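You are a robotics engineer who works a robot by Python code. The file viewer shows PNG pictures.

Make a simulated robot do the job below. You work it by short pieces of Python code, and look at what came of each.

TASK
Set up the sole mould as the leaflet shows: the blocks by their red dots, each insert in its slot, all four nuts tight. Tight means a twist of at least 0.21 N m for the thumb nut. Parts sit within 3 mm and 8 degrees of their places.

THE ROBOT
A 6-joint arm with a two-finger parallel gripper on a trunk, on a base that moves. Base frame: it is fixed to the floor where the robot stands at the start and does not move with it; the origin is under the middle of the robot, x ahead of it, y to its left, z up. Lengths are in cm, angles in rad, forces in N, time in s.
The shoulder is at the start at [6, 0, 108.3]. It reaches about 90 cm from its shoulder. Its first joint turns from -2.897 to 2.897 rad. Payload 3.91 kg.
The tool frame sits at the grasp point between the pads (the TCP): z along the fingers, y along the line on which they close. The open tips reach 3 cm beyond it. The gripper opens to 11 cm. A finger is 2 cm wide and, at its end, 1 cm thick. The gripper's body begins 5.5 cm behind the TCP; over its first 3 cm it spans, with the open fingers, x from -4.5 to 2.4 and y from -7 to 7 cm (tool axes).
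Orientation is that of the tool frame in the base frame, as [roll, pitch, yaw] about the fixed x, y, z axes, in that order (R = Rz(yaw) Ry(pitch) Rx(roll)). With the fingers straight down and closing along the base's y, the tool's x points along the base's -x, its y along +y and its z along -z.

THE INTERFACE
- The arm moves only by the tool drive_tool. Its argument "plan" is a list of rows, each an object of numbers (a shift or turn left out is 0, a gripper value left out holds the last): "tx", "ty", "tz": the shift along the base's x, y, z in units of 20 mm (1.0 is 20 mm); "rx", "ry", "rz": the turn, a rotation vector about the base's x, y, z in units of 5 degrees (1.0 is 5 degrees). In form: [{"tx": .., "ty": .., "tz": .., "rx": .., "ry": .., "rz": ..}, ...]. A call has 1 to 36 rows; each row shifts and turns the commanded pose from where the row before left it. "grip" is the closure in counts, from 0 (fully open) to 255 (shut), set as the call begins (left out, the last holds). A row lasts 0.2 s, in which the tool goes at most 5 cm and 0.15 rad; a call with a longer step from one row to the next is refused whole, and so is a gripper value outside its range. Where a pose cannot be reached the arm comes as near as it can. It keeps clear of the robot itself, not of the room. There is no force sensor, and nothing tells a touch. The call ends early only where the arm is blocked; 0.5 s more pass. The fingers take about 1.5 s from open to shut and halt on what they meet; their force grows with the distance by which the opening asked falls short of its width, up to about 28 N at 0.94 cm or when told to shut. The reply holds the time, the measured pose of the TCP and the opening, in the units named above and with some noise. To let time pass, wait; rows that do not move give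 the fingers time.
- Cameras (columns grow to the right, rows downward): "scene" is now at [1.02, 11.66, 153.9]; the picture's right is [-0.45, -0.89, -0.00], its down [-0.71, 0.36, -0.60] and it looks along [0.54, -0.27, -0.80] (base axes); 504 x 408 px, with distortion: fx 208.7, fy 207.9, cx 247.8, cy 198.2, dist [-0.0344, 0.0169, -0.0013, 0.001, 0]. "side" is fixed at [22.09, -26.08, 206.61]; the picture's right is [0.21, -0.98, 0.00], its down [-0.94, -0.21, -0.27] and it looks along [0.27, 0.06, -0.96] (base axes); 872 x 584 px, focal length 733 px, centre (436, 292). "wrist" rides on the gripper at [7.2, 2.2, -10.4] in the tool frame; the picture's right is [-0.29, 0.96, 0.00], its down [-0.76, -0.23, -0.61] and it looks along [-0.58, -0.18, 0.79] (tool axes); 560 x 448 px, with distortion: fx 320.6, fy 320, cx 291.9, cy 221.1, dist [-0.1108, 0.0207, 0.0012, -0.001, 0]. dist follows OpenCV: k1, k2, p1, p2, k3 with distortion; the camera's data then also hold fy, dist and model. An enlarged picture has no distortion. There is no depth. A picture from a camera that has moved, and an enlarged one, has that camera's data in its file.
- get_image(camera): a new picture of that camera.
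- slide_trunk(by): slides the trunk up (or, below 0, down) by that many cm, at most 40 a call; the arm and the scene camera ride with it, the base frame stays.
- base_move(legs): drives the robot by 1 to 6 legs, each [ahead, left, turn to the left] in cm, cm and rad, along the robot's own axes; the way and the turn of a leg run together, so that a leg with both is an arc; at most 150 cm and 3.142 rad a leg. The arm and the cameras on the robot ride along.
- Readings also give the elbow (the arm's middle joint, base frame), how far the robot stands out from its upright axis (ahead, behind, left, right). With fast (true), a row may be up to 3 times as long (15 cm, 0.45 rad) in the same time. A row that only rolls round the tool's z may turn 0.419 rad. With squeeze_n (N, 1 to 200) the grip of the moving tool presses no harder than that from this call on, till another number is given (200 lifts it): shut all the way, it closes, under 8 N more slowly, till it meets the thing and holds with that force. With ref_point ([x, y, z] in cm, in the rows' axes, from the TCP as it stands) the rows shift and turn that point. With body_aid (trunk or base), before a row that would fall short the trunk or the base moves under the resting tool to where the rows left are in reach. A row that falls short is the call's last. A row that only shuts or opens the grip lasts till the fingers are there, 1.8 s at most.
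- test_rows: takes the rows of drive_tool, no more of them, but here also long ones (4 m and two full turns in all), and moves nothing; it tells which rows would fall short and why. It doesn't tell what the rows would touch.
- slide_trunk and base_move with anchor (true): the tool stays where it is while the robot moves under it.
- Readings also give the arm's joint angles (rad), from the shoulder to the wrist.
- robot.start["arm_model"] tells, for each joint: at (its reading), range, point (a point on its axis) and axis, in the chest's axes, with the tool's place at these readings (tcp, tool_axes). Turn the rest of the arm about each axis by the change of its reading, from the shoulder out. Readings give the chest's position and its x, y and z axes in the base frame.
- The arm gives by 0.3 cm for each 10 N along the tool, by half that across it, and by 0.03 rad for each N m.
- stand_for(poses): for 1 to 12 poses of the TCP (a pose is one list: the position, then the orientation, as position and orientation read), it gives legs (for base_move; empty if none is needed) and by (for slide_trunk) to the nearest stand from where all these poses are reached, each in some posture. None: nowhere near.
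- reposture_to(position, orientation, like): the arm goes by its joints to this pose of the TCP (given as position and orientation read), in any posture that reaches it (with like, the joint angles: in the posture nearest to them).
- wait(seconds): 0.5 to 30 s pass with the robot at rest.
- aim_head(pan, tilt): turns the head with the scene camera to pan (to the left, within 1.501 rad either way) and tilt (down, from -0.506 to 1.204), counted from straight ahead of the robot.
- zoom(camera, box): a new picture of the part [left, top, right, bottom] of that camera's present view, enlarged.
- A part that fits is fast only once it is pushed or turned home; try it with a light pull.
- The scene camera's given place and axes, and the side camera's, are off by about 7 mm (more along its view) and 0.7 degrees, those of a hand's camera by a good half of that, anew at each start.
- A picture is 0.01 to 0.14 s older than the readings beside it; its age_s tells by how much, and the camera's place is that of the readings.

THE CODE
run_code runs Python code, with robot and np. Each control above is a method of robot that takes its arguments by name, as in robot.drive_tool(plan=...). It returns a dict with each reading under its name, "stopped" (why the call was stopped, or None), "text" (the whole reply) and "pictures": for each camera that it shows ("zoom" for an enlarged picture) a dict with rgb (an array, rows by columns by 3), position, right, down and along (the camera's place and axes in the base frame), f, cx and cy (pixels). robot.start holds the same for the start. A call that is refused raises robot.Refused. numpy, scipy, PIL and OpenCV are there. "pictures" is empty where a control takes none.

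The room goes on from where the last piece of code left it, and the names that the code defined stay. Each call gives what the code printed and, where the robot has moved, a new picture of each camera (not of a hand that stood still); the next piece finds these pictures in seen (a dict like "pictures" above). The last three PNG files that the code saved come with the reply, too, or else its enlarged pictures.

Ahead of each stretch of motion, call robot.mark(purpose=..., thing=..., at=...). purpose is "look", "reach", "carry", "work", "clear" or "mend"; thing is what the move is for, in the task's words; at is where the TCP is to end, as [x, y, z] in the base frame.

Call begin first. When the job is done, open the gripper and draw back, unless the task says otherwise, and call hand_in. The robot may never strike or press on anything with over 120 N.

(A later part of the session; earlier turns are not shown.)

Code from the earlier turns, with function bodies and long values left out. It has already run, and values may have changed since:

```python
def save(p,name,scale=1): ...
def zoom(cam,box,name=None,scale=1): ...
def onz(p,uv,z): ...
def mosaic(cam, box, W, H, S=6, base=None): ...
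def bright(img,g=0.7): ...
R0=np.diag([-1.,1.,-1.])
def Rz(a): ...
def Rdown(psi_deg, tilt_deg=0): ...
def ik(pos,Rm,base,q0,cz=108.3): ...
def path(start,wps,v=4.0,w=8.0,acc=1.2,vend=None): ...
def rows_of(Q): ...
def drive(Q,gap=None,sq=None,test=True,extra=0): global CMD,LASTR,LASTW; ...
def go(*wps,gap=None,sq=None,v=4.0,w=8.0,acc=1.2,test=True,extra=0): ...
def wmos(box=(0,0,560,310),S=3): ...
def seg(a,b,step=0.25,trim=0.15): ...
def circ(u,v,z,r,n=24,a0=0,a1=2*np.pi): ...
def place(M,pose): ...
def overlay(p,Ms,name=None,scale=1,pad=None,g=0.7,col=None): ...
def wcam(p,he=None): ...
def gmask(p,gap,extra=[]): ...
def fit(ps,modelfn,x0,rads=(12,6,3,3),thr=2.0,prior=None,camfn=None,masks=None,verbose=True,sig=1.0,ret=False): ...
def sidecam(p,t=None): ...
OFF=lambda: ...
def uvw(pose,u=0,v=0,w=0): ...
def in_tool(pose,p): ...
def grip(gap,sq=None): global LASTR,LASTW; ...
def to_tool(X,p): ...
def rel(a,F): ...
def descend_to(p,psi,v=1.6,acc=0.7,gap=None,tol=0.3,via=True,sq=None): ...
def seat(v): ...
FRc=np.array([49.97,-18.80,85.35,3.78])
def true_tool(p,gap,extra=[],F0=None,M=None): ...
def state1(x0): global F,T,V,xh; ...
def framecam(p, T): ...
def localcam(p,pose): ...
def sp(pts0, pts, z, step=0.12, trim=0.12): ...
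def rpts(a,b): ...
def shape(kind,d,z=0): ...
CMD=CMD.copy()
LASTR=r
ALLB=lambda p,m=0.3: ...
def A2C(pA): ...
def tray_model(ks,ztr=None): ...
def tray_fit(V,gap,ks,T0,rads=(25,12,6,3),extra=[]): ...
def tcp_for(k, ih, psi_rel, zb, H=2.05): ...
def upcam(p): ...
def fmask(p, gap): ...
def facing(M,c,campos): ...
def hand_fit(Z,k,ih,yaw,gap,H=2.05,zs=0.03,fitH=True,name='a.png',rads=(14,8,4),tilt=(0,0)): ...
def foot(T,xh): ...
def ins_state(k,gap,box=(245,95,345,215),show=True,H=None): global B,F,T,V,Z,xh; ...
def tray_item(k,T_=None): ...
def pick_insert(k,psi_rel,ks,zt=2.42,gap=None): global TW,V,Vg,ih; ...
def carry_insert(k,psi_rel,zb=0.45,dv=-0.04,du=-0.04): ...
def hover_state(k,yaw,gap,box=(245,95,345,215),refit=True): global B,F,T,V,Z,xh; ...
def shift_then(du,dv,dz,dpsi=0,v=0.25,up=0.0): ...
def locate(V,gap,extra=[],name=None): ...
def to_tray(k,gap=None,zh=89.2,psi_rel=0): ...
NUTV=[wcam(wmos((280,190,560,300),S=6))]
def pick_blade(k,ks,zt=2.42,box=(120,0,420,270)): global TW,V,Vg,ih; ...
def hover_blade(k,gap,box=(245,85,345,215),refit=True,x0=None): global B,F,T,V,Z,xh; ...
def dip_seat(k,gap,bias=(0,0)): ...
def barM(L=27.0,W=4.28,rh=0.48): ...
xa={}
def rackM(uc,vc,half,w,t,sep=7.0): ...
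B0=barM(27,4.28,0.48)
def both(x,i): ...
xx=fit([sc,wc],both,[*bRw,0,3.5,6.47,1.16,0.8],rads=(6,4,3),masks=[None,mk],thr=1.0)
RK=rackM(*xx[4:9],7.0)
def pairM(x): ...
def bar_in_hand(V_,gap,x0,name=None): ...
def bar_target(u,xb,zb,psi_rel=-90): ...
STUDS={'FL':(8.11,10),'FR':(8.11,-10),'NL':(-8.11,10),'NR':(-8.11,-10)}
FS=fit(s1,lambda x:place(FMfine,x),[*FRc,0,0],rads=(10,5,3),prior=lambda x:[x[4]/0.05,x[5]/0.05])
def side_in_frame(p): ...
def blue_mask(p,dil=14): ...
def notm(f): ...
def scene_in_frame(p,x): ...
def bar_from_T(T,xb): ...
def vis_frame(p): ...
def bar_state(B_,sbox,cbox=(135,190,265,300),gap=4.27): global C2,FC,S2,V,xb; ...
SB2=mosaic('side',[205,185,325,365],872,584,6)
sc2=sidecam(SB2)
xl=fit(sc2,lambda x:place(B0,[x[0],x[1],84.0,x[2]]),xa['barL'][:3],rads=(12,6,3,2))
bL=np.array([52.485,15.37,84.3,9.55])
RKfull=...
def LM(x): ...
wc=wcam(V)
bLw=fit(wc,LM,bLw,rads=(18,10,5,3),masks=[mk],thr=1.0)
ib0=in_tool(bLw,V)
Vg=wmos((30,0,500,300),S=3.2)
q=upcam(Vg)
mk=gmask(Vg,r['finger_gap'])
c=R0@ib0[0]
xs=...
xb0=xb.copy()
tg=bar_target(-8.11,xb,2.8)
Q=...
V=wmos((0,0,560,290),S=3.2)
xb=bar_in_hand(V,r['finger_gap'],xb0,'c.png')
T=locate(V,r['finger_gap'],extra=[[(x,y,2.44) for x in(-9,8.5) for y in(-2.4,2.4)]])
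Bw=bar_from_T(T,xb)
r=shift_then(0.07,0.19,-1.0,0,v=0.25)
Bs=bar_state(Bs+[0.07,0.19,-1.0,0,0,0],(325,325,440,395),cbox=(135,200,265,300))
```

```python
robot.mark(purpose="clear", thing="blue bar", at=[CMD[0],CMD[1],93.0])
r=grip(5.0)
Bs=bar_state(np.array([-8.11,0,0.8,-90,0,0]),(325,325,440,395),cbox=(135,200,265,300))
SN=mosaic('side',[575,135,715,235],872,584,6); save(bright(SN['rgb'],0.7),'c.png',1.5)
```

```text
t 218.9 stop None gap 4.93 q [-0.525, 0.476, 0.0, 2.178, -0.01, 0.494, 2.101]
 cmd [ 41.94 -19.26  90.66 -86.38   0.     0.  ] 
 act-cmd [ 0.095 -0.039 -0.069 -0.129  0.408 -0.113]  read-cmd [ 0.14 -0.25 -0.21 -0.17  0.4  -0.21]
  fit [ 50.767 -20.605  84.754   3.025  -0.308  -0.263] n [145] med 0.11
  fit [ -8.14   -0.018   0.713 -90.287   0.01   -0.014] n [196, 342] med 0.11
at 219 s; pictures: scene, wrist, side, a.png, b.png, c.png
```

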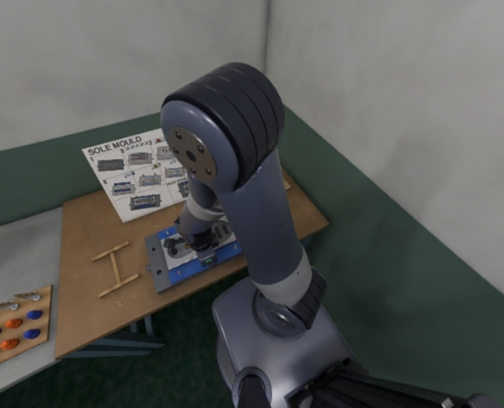

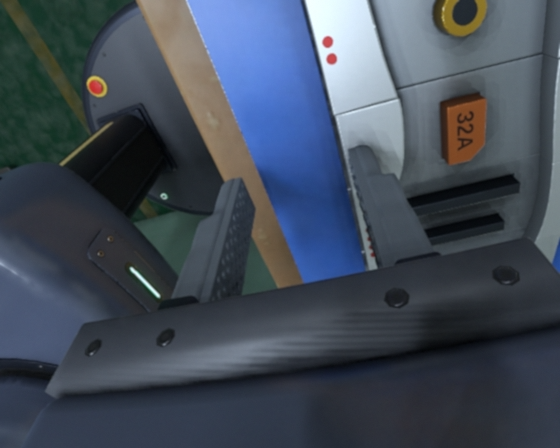

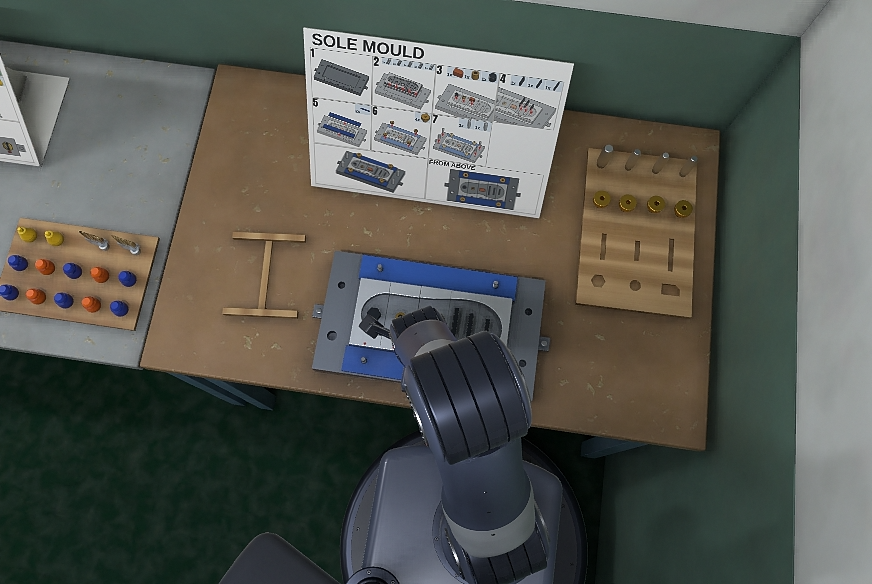

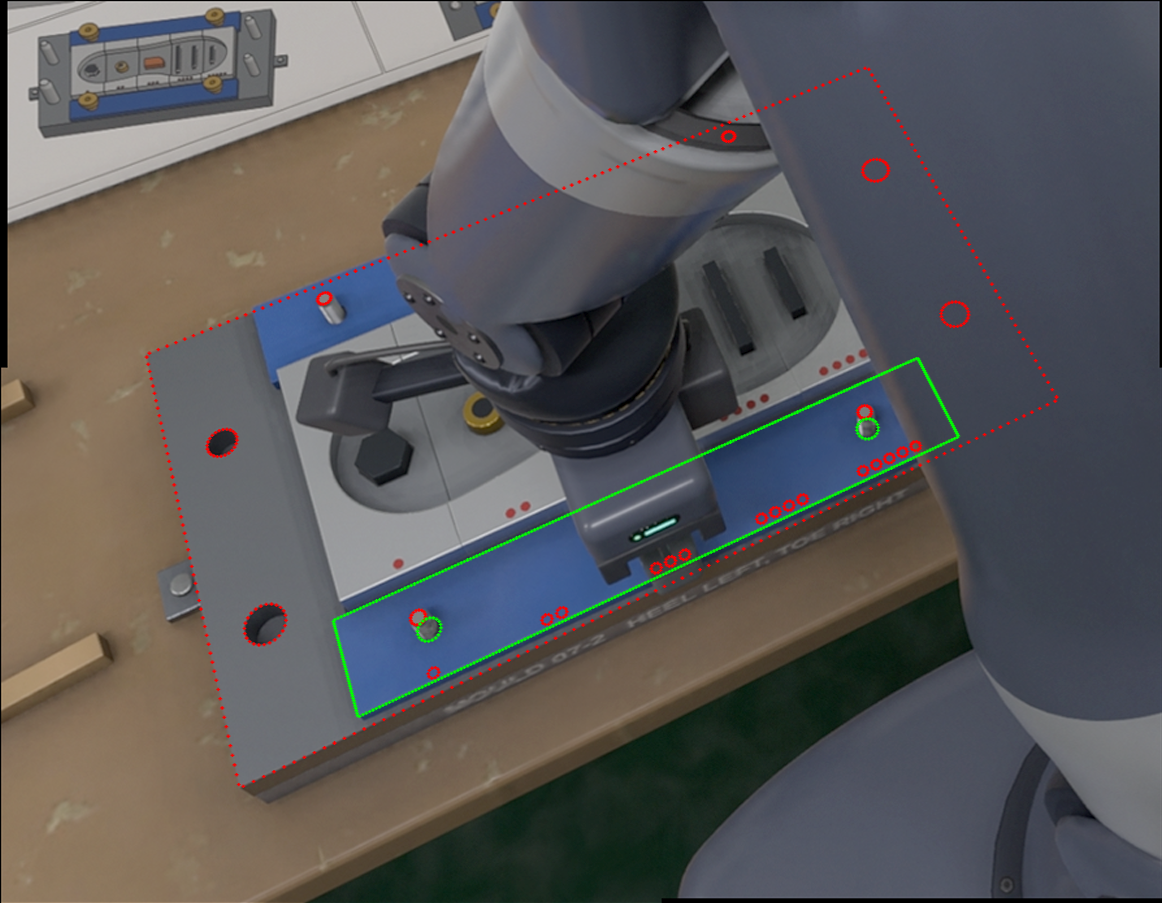

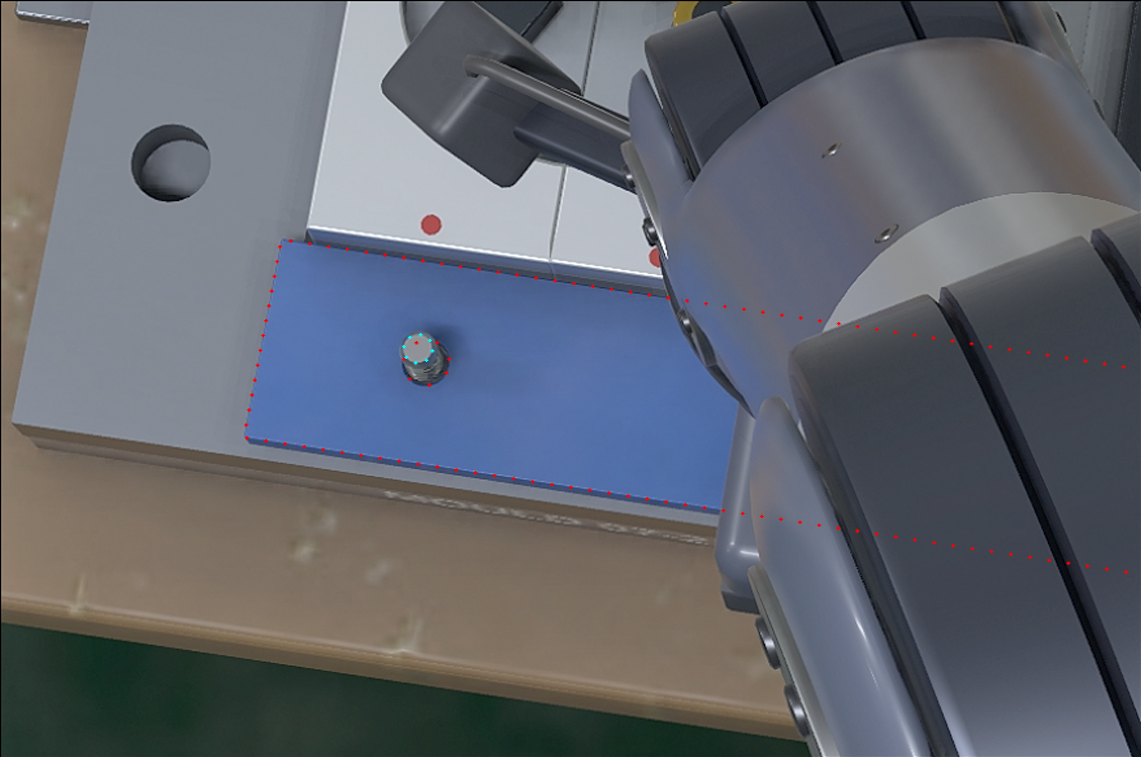

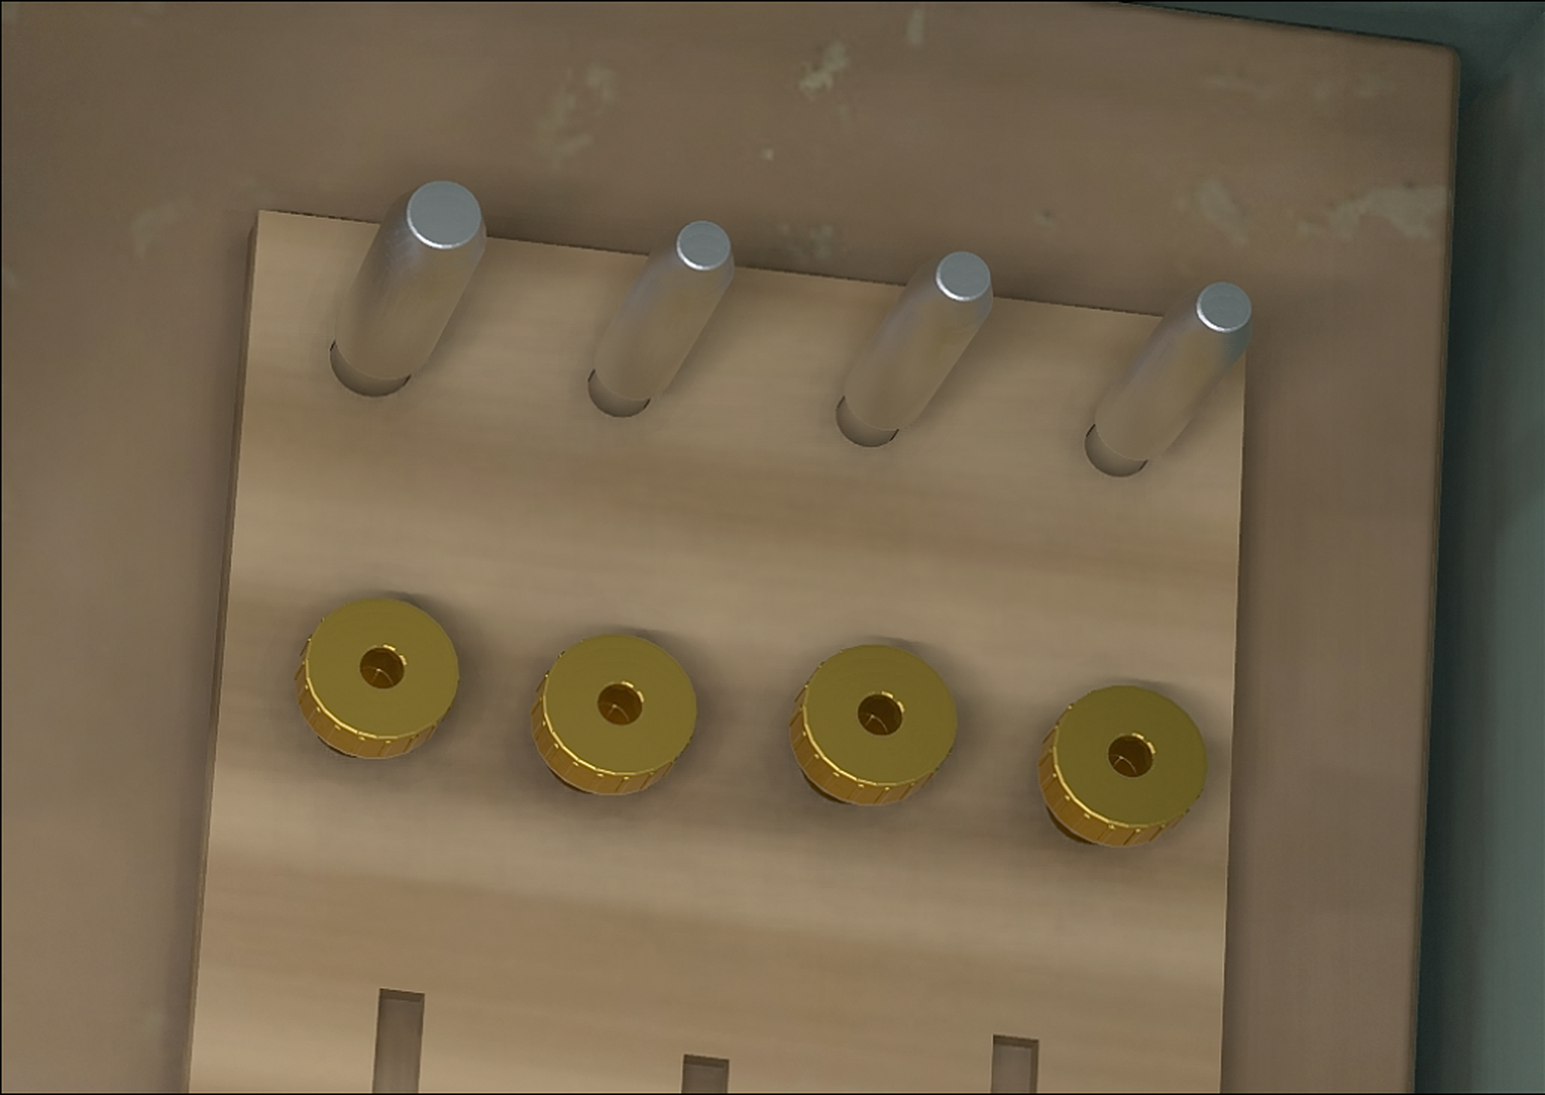

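```python
sn=sidecam(SN); sn.pop('_f',None)
# tray in the side camera, to tie the nuts to the tray's place in command coordinates
NUT={}
for k,uv in zip((1,2,3,4),((383,667),(620,704),(880,713),(1131,756))):
    g=onz(sn,np.array(uv)/1.5,85.5)
    NUT[k]=fit(sn,lambda x:np.vstack([circ(x[0],x[1],85.5,x[2],48),circ(x[0],x[1],85.5,x[3],16)]),[*g[:2],1.5,0.45],rads=(6,3,2),thr=1.0)
PIN={}
for k,uv in zip((1,2,3,4),((443,214),(703,245),(962,276),(1223,307))):
    g=onz(sn,np.array(uv)/1.5,89.5)
    PIN[k]=fit(sn,lambda x:circ(x[0],x[1],89.5,x[2],24),[*g[:2],0.7 if k==1 else 0.5],rads=(5,3,2),thr=1.0)
for k,(u,v) in STUDS.items():
    p=uvw(FRc,u,v,5.2)
    for hi,lo in((190,-160),(180,-150),(170,-165),(165,-170),(160,-150)):
        Q=path(CMD,[(*p,hi),(*p,lo)],v=30,w=40,acc=300)
        t=robot.test_rows(plan=rows_of(Q))['text']
        print(k,p.round(1),hi,lo,len(Q),t[:110])
    q,_=ik(p,Rdown(0),(13.5,-34.8,0.056),np.array(LASTR['joint angles'])); print(k,q.round(3),'psi range',np.degrees(q[6]-3.0).round(0),np.degrees(q[6]+3.0).round(0))
print(robot.start['arm_model']['range'])
```

```text
fit [ 78.761 -44.091   1.498   0.431] n [64] med 0.11
  fit [ 78.972 -48.754   1.496   0.43 ] n [63] med 0.12
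  fit [ 79.818 -53.765   1.497   0.43 ] n [63] med 0.11
  fit [ 79.972 -58.669   1.502   0.431] n [61] med 0.15
  fit [ 86.5   -43.256   0.72 ] n [24] med 0.17
  fit [ 86.902 -48.256   0.52 ] n [24] med 0.2
  fit [ 87.304 -53.252   0.522] n [24] med 0.18
  fit [ 87.709 -58.251   0.524] n [24] med 0.19
FL [57.4 -8.3 90.6] 190 -160 17 would fall short: row 16 (row 16: joint 6 at its end (1 is at the shoulder); short by 0.1 cm and 0.367 rad; an
FL [57.4 -8.3 90.6] 180 -150 17 would fall short: row 16 (row 16: joint 6 at its end (1 is at the shoulder); short by 0.1 cm and 0.192 rad; no
FL [57.4 -8.3 90.6] 170 -165 16 would fall short: row 15 (row 15: joint 6 at its end (1 is at the shoulder); short by 0.1 cm and 0.471 rad; an
FL [57.4 -8.3 90.6] 165 -170 16 would fall short: row 15 (row 15: joint 6 at its end (1 is at the shoulder); short by 0.2 cm and 0.524 rad; an
FL [57.4 -8.3 90.6] 160 -150 16 would fall short: row 15 (row 15: joint 6 at its end (1 is at the shoulder); short by 0.2 cm and 0.192 rad; no
FL [-0.548  0.783  0.     1.54   0.     0.818  0.604] psi range -137.0 207.0
FR [ 58.7 -28.2  90.6] 190 -160 17 would fall short: row 7 (row 7: joint 6 at its end (1 is at the shoulder); short by 0.5 cm and 0.07 rad; anoth
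FR [ 58.7 -28.2  90.6] 180 -150 17 every row is in reach
FR [ 58.7 -28.2  90.6] 170 -165 16 every row is in reach
FR [ 58.7 -28.2  90.6] 165 -170 16 would fall short: row 15 (row 15: joint 6 at its end (1 is at the shoulder); short by 0.2 cm and 0.07 rad; no 
FR [ 58.7 -28.2  90.6] 160 -150 16 every row is in reach
FR [-0.1    0.671  0.     1.769  0.001  0.701  0.156] psi range -163.0 181.0
NL [41.2 -9.4 90.6] 190 -160 17 would fall short: row 16 (row 16: joint 6 at its end (1 is at the shoulder); short by 0.2 cm and 0.593 rad; an
NL [41.2 -9.4 90.6] 180 -150 17 would fall short: row 16 (row 16: joint 6 at its end (1 is at the shoulder); short by 0.1 cm and 0.436 rad; an
NL [41.2 -9.4 90.6] 170 -165 16 would fall short: row 15 (row 15: joint 6 at its end (1 is at the shoulder); short by 0.2 cm and 0.681 rad; an
NL [41.2 -9.4 90.6] 165 -170 16 would fall short: row 14, 15 (row 14: joint 6 at its end (1 is at the shoulder); short by 0.1 cm and 0.14 rad;
NL [41.2 -9.4 90.6] 160 -150 16 would fall short: row 15 (row 15: joint 6 at its end (1 is at the shoulder); short by 0.1 cm and 0.436 rad; an
NL [-0.802  0.565  0.     1.987 -0.     0.589  0.858] psi range -123.0 221.0
NR [ 42.5 -29.3  90.6] 190 -160 17 every row is in reach
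NR [ 42.5 -29.3  90.6] 180 -150 17 every row is in reach
NR [ 42.5 -29.3  90.6] 170 -165 16 every row is in reach
NR [ 42.5 -29.3  90.6] 165 -170 16 would fall short: row 15 (row 15: joint 6 at its end (1 is at the shoulder); short by 0.2 cm and 0.122 rad; no
NR [ 42.5 -29.3  90.6] 160 -150 16 every row is in reach
NR [-0.163  0.42   0.     2.286  0.001  0.436  0.218] psi range -159.0 184.0
[[-2.86234, 2.86234], [-1.46608, 2.05949], [0.0, 0.0], [0.03491, 2.6529], [-2.86234, 2.86234], [-2.00713, 2.00713], [-3.00197, 3.00197]]
at 219 s; pictures: scene, wrist, side
```

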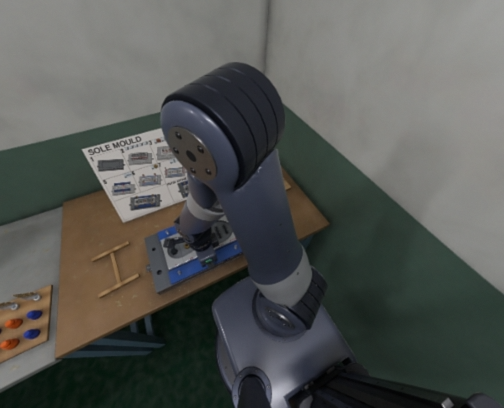

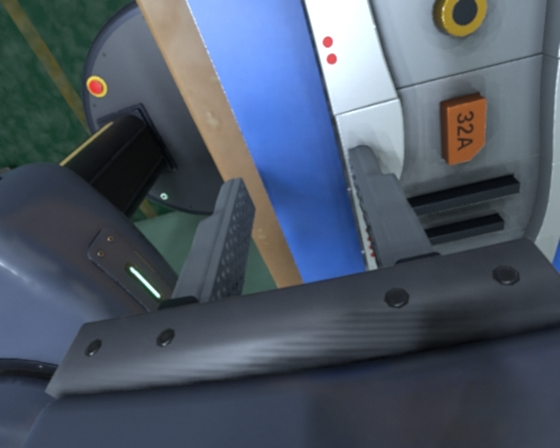

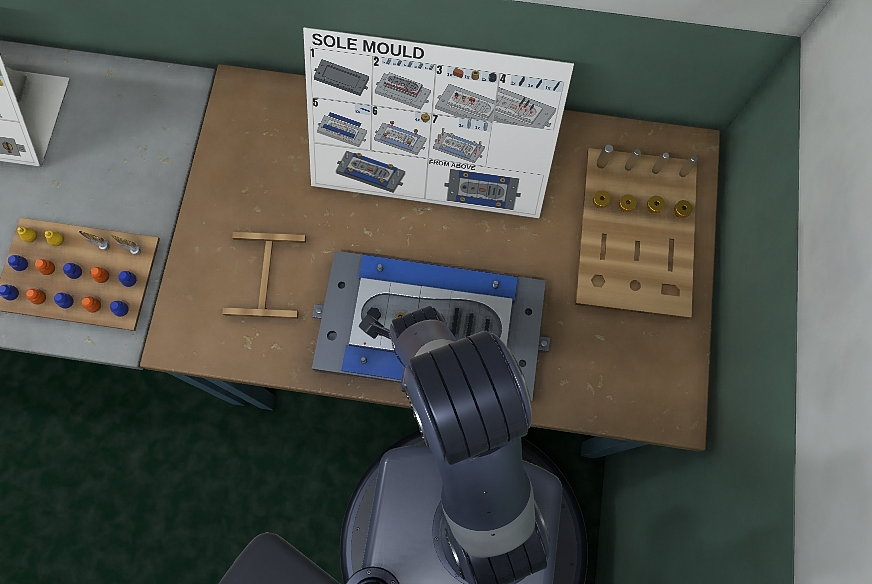

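```python
def S2C(p): 
    r_=rel([*p[:3],0],FS[:4]); return uvw(FRc,*r_[:3])
NC={k:S2C([*NUT[k][:2],85.5]) for k in NUT}; PC={k:S2C([*PIN[k][:2],89.5]) for k in PIN}
print(NC,PC)
n=NC[1]
robot.mark(purpose="reach", thing="thumb nut", at=[round(n[0],2),round(n[1],2),87.7])
Q=path(CMD,[(CMD[0],CMD[1],CMD[2]+1.6),(CMD[0]+2.5,CMD[1]-2.5,94.0,CMD[3]+12),(61,-38,95,10),(n[0]-3,n[1]-0.2,93.4,88),(n[0],n[1],90.4,94)],v=4,w=8.2,acc=1.1); print(len(Q))
r=drive(Q,gap=4.4)
V=wmos((30,0,500,300),S=3.2); wc=wcam(V)
Z=mosaic('wrist',[215,75,395,235],560,448,6)
overlay(wc,[circ(*NC[k],1.5,40) for k in NC],'a.png',0.9); save(bright(Z['rgb'],0.7),'b.png')
```

```text
{1: array([ 78.9158641 , -43.85100984,  85.46692804]), 2: array([ 79.1483255 , -48.51325321,  85.46692804]), 3: array([ 80.01589273, -53.52032351,  85.46692804]), 4: array([ 80.19259452, -58.42349552,  85.46692804])} {1: array([ 86.65165444, -42.98228922,  89.46692804]), 2: array([ 87.07577765, -47.98038856,  89.46692804]), 3: array([ 87.50027015, -52.97452547,  89.46692804]), 4: array([ 87.926891  , -57.9718928 ,  89.46692804])}
28
t 225.5 stop None gap 4.36 q [0.222, 1.1, 0.0, 0.901, 0.005, 1.147, -1.808]
 cmd [ 78.92 -43.85  90.4   94.     0.     0.  ] 
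 act-cmd [ 0.073 -0.313 -0.09   0.126  0.223  0.2  ]  read-cmd [ 0.03 -0.34 -0.26 -0.06  0.29  0.15]
at 225 s; pictures: scene, wrist, side, a.png, b.png
```

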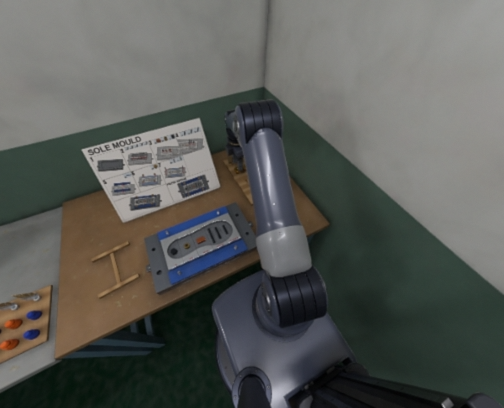

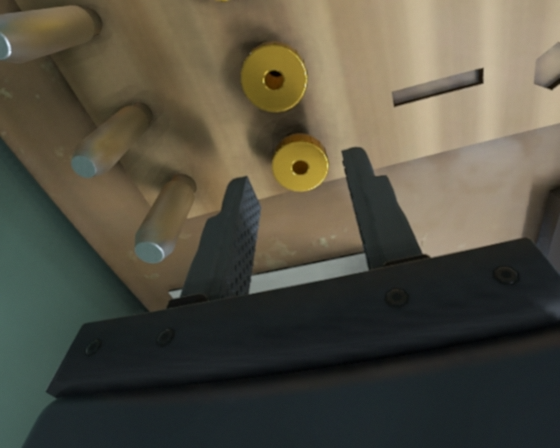

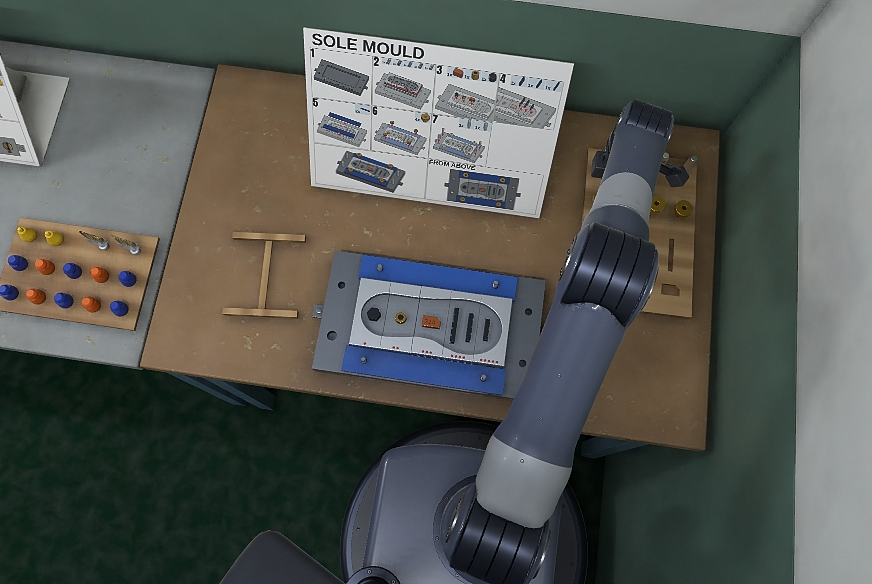

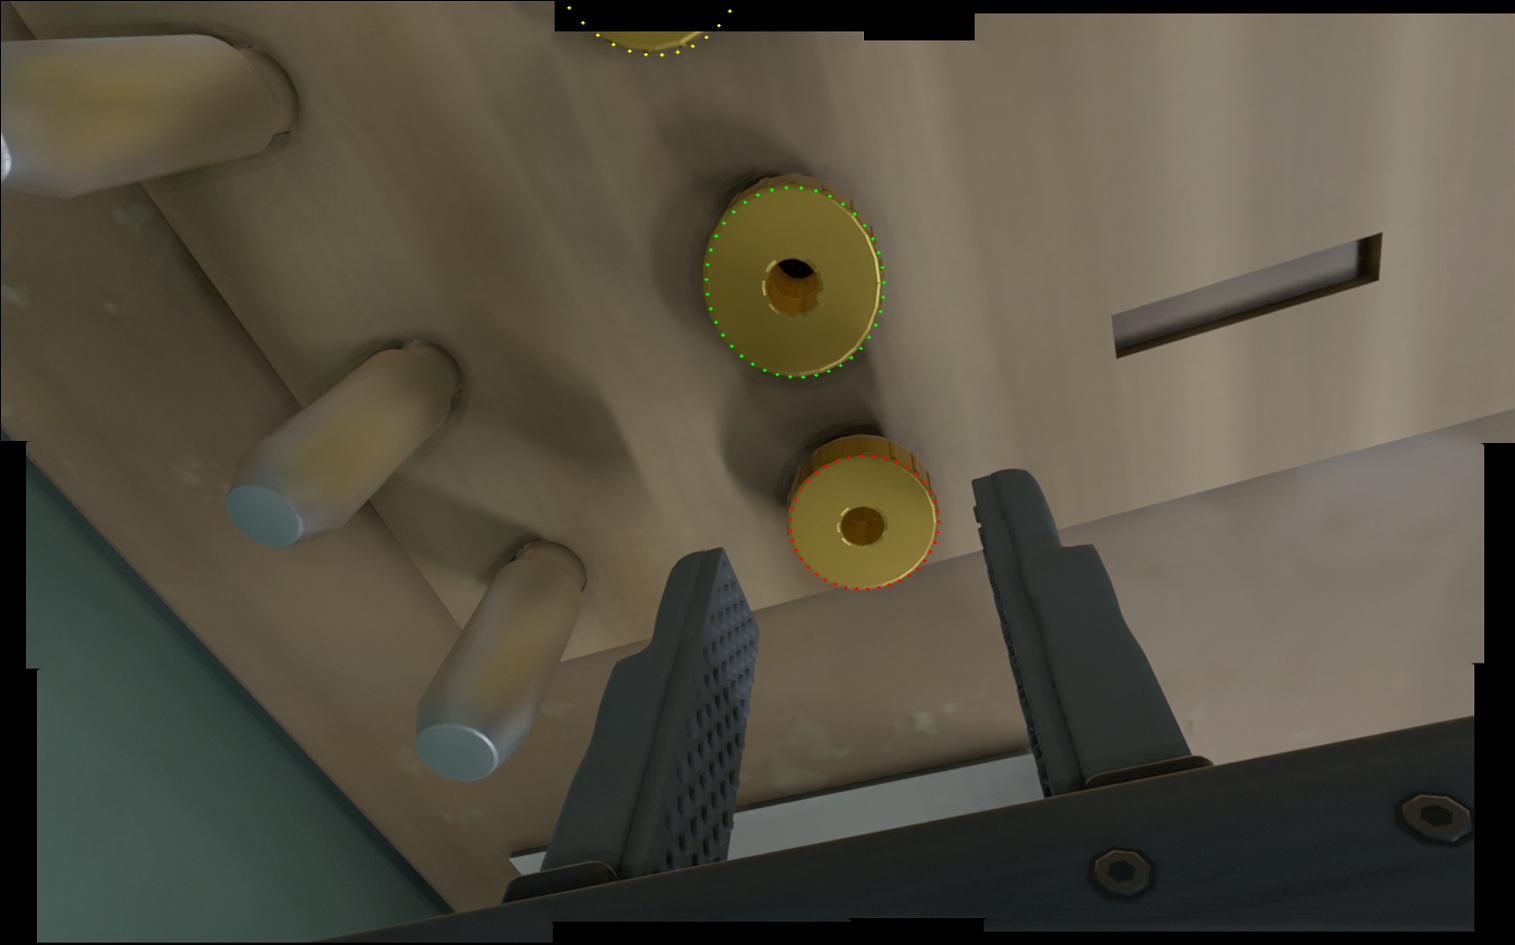

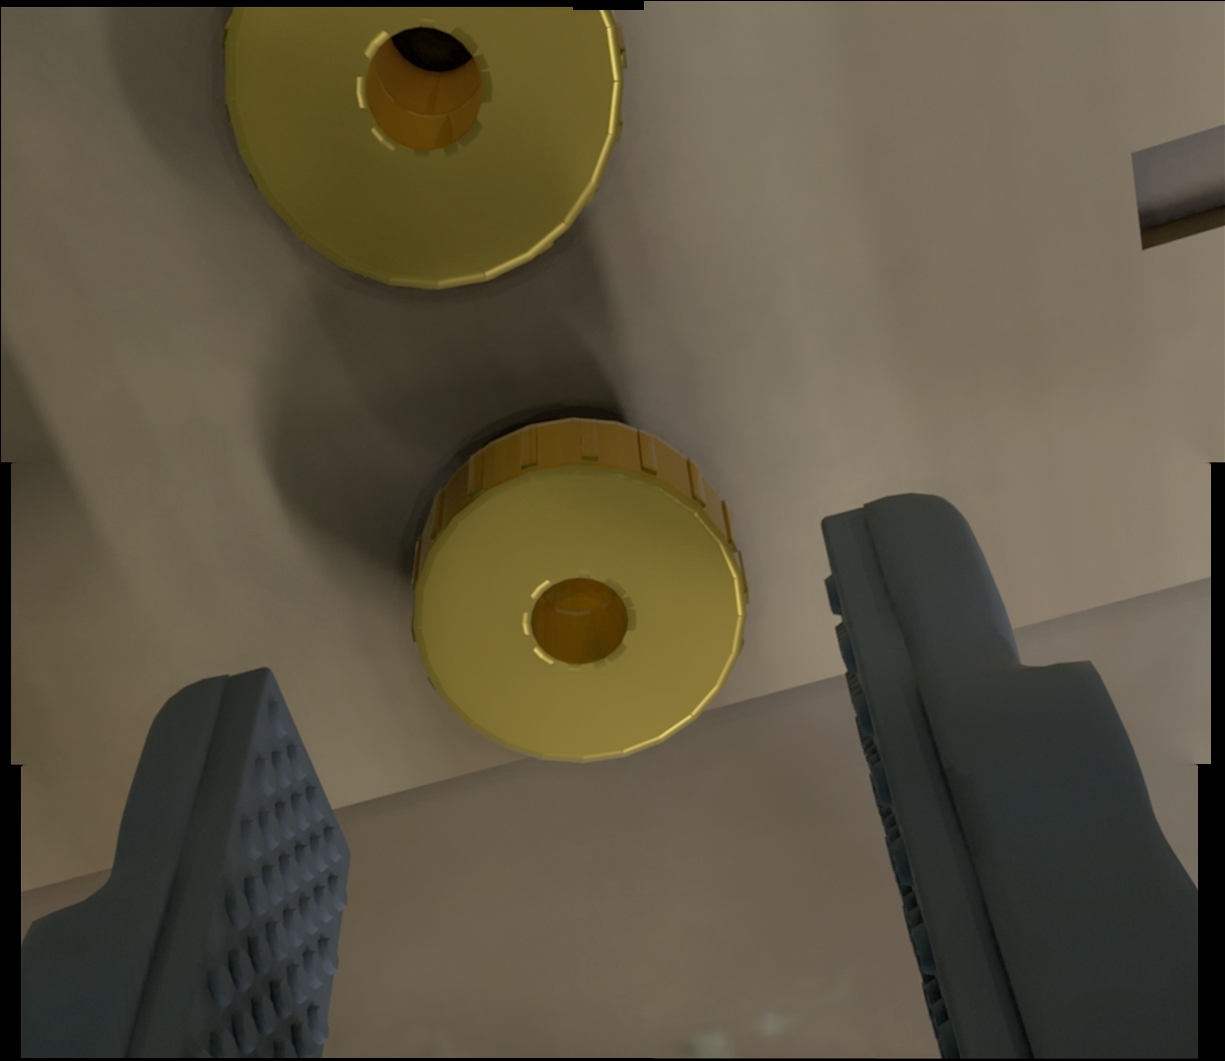

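```python
def nutM(R=1.485,rb=0.42): return np.vstack([circ(0,0,0,R,60),circ(0,0,0,rb,20)])
V6=wmos((215,20,365,215),S=6); w6=wcam(V6)
d12=NC[2]-NC[1]
xn=fit(w6,lambda x:np.vstack([place(nutM(x[3],x[4]),[*x[:3],0]),place(nutM(x[3],x[4]),[*(x[:3]+Rz(np.radians(x[5]))@d12),0])]),[*NC[1],1.49,0.42,0],rads=(14,7,4),thr=1.0)
print(to_tool(xn[:3],V6))
n2=xn[:3]+Rz(np.radians(xn[5]))@d12
Ms=[place(nutM(xn[3],xn[4]),[*xn[:3],0]),circ(xn[0],xn[1],xn[2]-1.0,1.5,40),circ(n2[0],n2[1],n2[2]-2.0,0.42,24),circ(n2[0],n2[1],n2[2]-2.2,0.42,24),circ(n2[0],n2[1],n2[2]-1.0,0.42,24)]
overlay(w6,Ms,'a.png',1.3,pad=150,g=0.5)
overlay(NUTV[0],[circ(*NC[k],1.5,40) for k in (2,3)],'b.png',1,g=0.6)
S3=zoom('side',[350,345,380,372]); save(bright(S3['rgb'],0.8),'c.png')
```

```text
fit [ 78.957 -43.938  85.623   1.469   0.458   0.217] n [149] med 0.93
[-0.20993616 -0.00098101  4.6885598 ]
at 225 s; pictures: a.png, b.png, c.png
```

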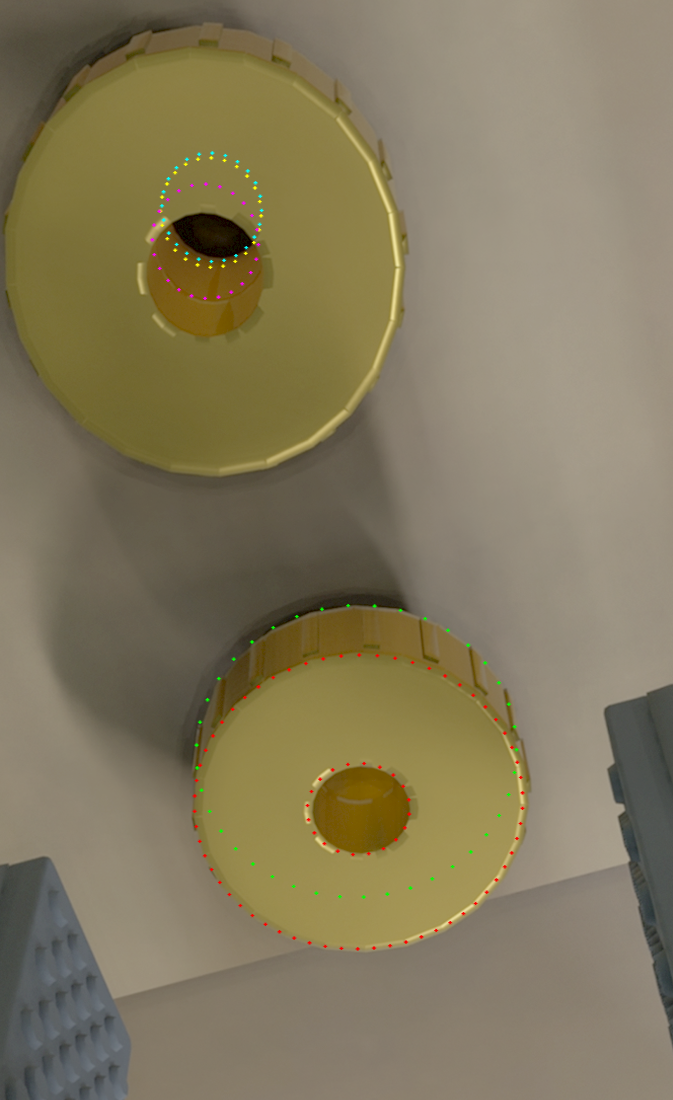

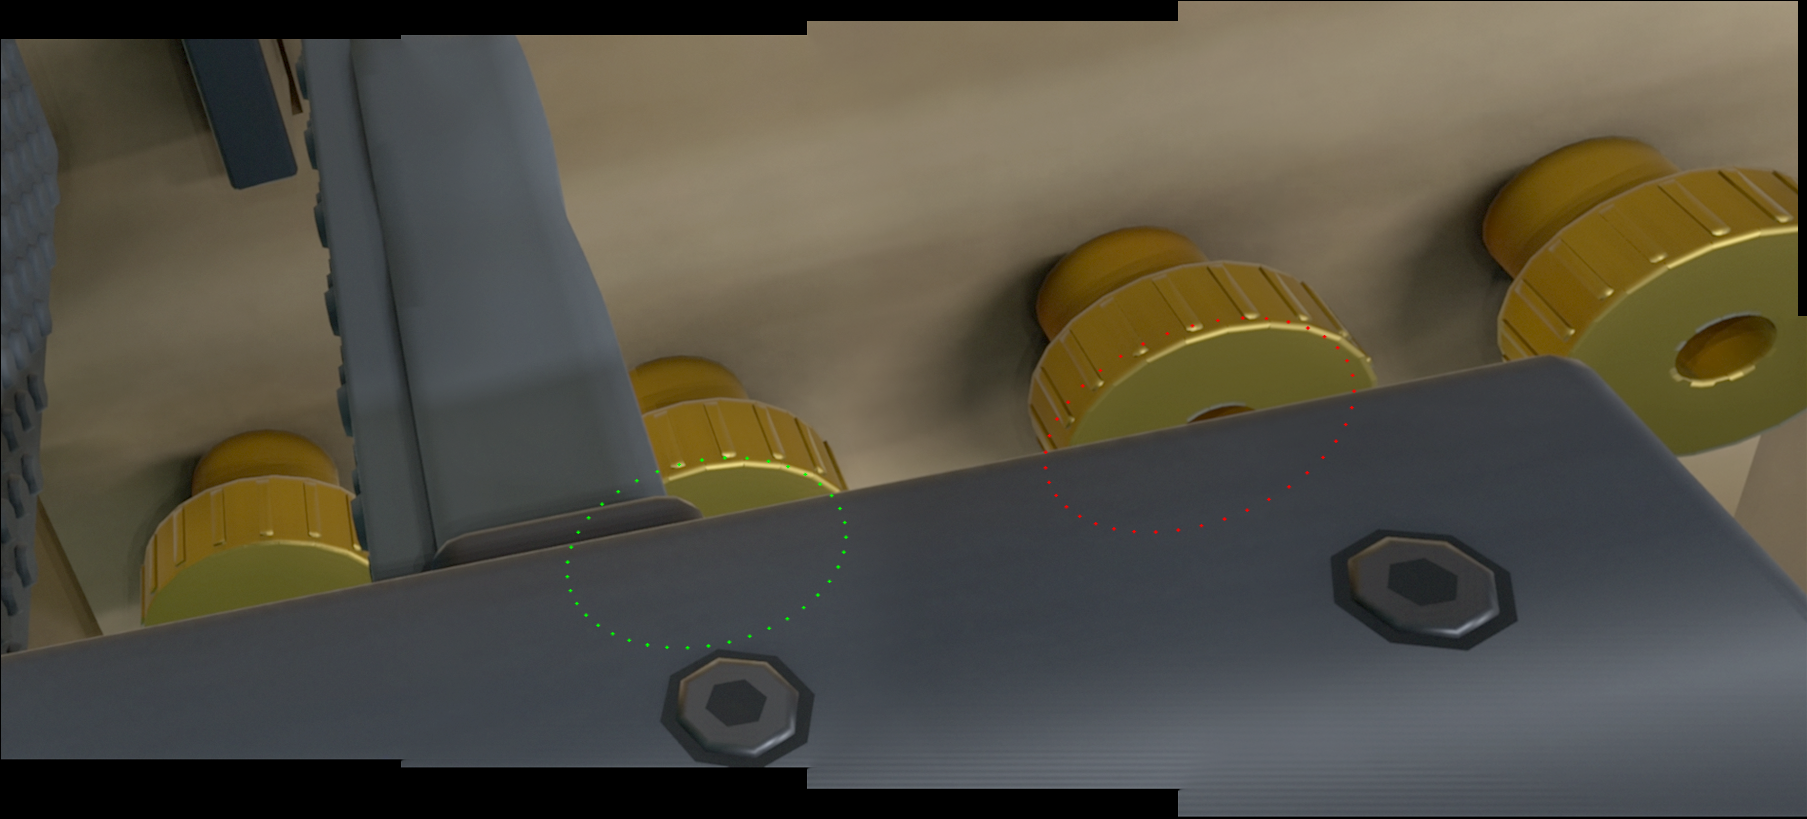

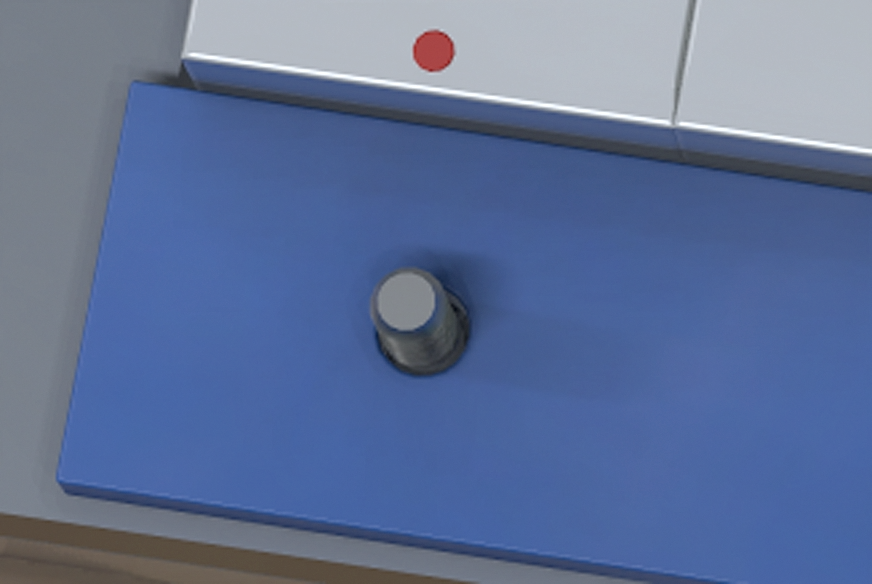

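```python
NM=nutM(1.47,0.45)
def nut_in_hand(gap,x0,name='a.png',box=(245,110,365,230),zs=0.3,rads=(14,7,4)):
    global Z
    Z=mosaic('wrist',list(box),560,448,6); q=upcam(Z)
    low=circ(0,0,-0.98,1.49,24,np.radians(163-60),np.radians(163+60))
    M=np.vstack([NM,low])
    x=fit(q,lambda x:place(M,[*x[:3],0,x[3],x[4]]),[*x0[:3],0,0],rads=rads,masks=[fmask(Z,gap)],thr=1.0,prior=lambda x:[(x[2]-x0[2])/zs,x[3]/0.3,x[4]/0.3])
    if name: overlay(q,[place(M,[*x[:3],0,x[3],x[4]])],name,1.6,pad=110,g=0.6)
    return x
r=descend_to(xn[:3]+[0,0,2.15],94+OFF()[3],v=0.9,acc=0.45)
xh=nut_in_hand(r['finger_gap'],[0,0,-2.15])
```

```text
t 226.7 stop None gap 4.36 q [0.216, 1.14, 0.0, 0.904, 0.005, 1.101, -1.803]
 cmd [ 78.88 -43.62  87.86  94.     0.     0.  ] 
 act-cmd [ 0.047 -0.233 -0.19   0.06   0.325  0.226]  read-cmd [ 0.23 -0.28 -0.17 -0.06  0.29  0.15]
  fit [-0.156  0.065 -2.15   0.298  0.314] n [101] med 1.02
at 227 s; pictures: scene, wrist, side, a.png
```

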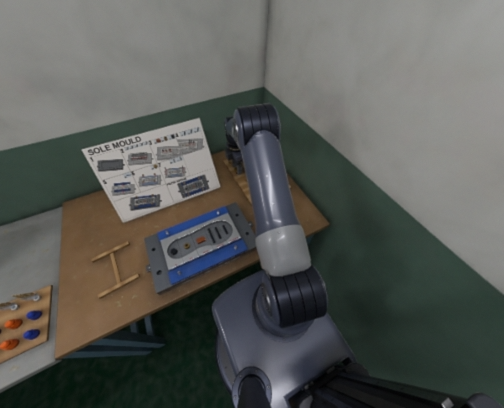

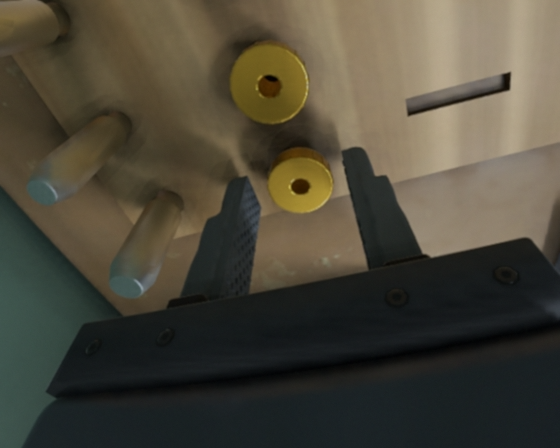

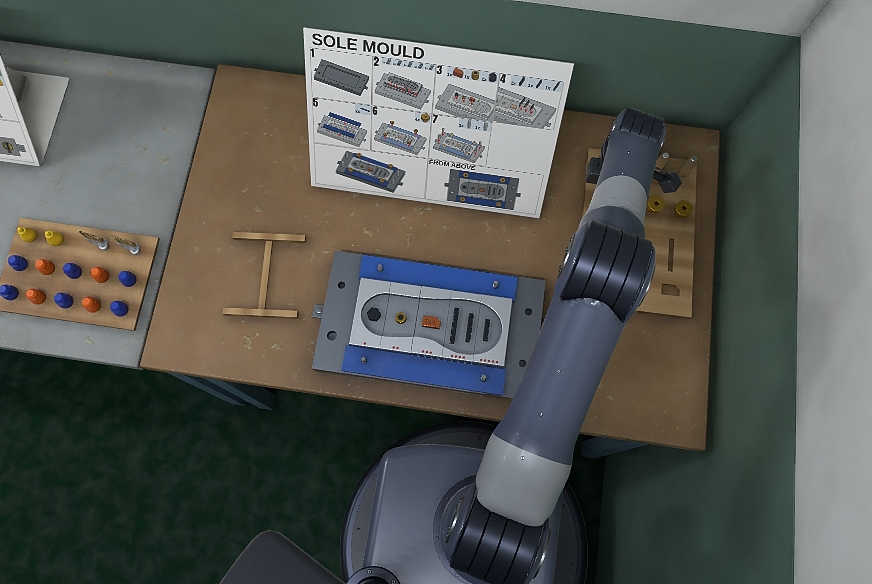

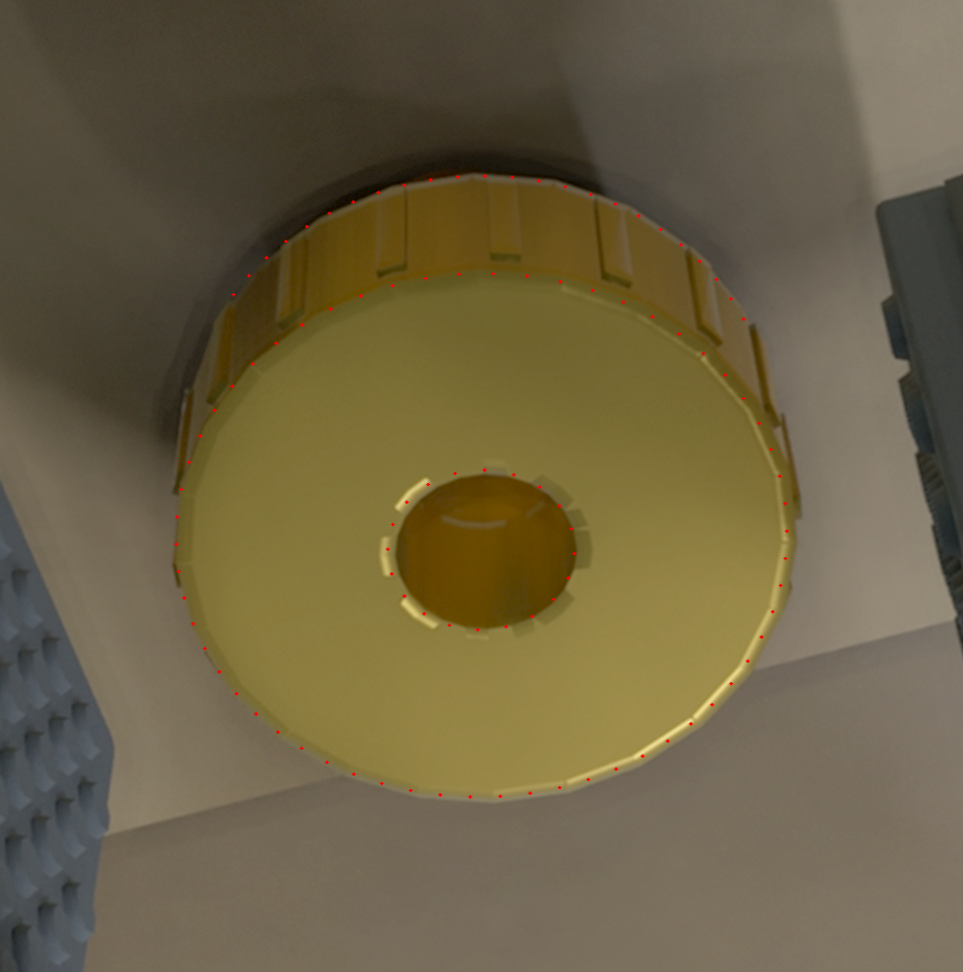

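```python
V6=wmos((215,20,365,235),S=6); q=upcam(V6)
dd=Rz(-np.radians(94))@d12
x2=fit(q,lambda x:np.vstack([place(NM,[*x[:3],0]),place(NM,[*(x[:3]+Rz(np.radians(x[3]))@dd),0])]),[*xh[:3],0],rads=(14,7,4),thr=1.0,masks=[fmask(V6,4.36)])
r=grip(0); assert 2.7<r['finger_gap']<3.2
xh=nut_in_hand(r['finger_gap'],[x2[0],0,x2[2]],zs=0.01,name='b.png')
HN=2.38
def nut_tcp(stud,xh,psi,zb):
    # TCP (command coordinates) that puts the nut's bottom centre at height zb over the stud
    u,v=STUDS[stud]; p=uvw(FRc,u,v,zb+HN+0.1)-Rz(np.radians(psi))@xh[:3]
    return np.array([*p,psi,0,0])
tg=nut_tcp('FL',xh,200,2.85); print(tg)
robot.mark(purpose="carry", thing="thumb nut", at=tg[:3].round(2).tolist())
Q=path(CMD,[(CMD[0],CMD[1],CMD[2]+2.2),(CMD[0]-4,CMD[1]+0.8,93.5,96),(63,-32,95.5,130),(tg[0]+0.6,tg[1]-4,95.0,192),(tg[0],tg[1]-0.2,94.0,200),tg],v=4,w=8,acc=1.1); print(len(Q))
r=drive(Q)
xh1=nut_in_hand(r['finger_gap'],xh,zs=0.01,name='a.png')
V=wmos((0,0,560,290),S=3.2); save(bright(V['rgb'],0.7),'c.png')
```

```text
fit [-0.128  0.055 -2.19   0.065] n [147] med 1.1
t 227.6 stop None gap 2.91 q [0.215, 1.143, 0.0, 0.901, 0.003, 1.105, -1.803]
 cmd [ 78.88 -43.62  87.86  94.     0.     0.  ] 
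 act-cmd [ 0.129 -0.15  -0.111  0.044  0.189  0.346]  read-cmd [ 0.24 -0.2  -0.37  0.11  0.29  0.32]
  fit [-0.137 -0.049 -2.183  0.073  0.337] n [89] med 1.59
[ 57.29118805  -8.37952334  92.86276499 200.           0.           0.        ]
21
t 232.5 stop None gap 2.91 q [-0.539, 0.737, 0.0, 1.541, 0.0, 0.867, -2.894]
 cmd [ 57.29  -8.38  92.86 200.     0.     0.  ] 
 act-cmd [ 0.021 -0.071 -0.213 -0.086  0.309 -0.026]  read-cmd [ 0.1  -0.16 -0.3  -0.12  0.34  0.21]
  fit [-0.095  0.014 -2.171 -0.261 -0.219] n [74] med 1.46
at 233 s; pictures: scene, wrist, side, b.png, a.png, c.png
```

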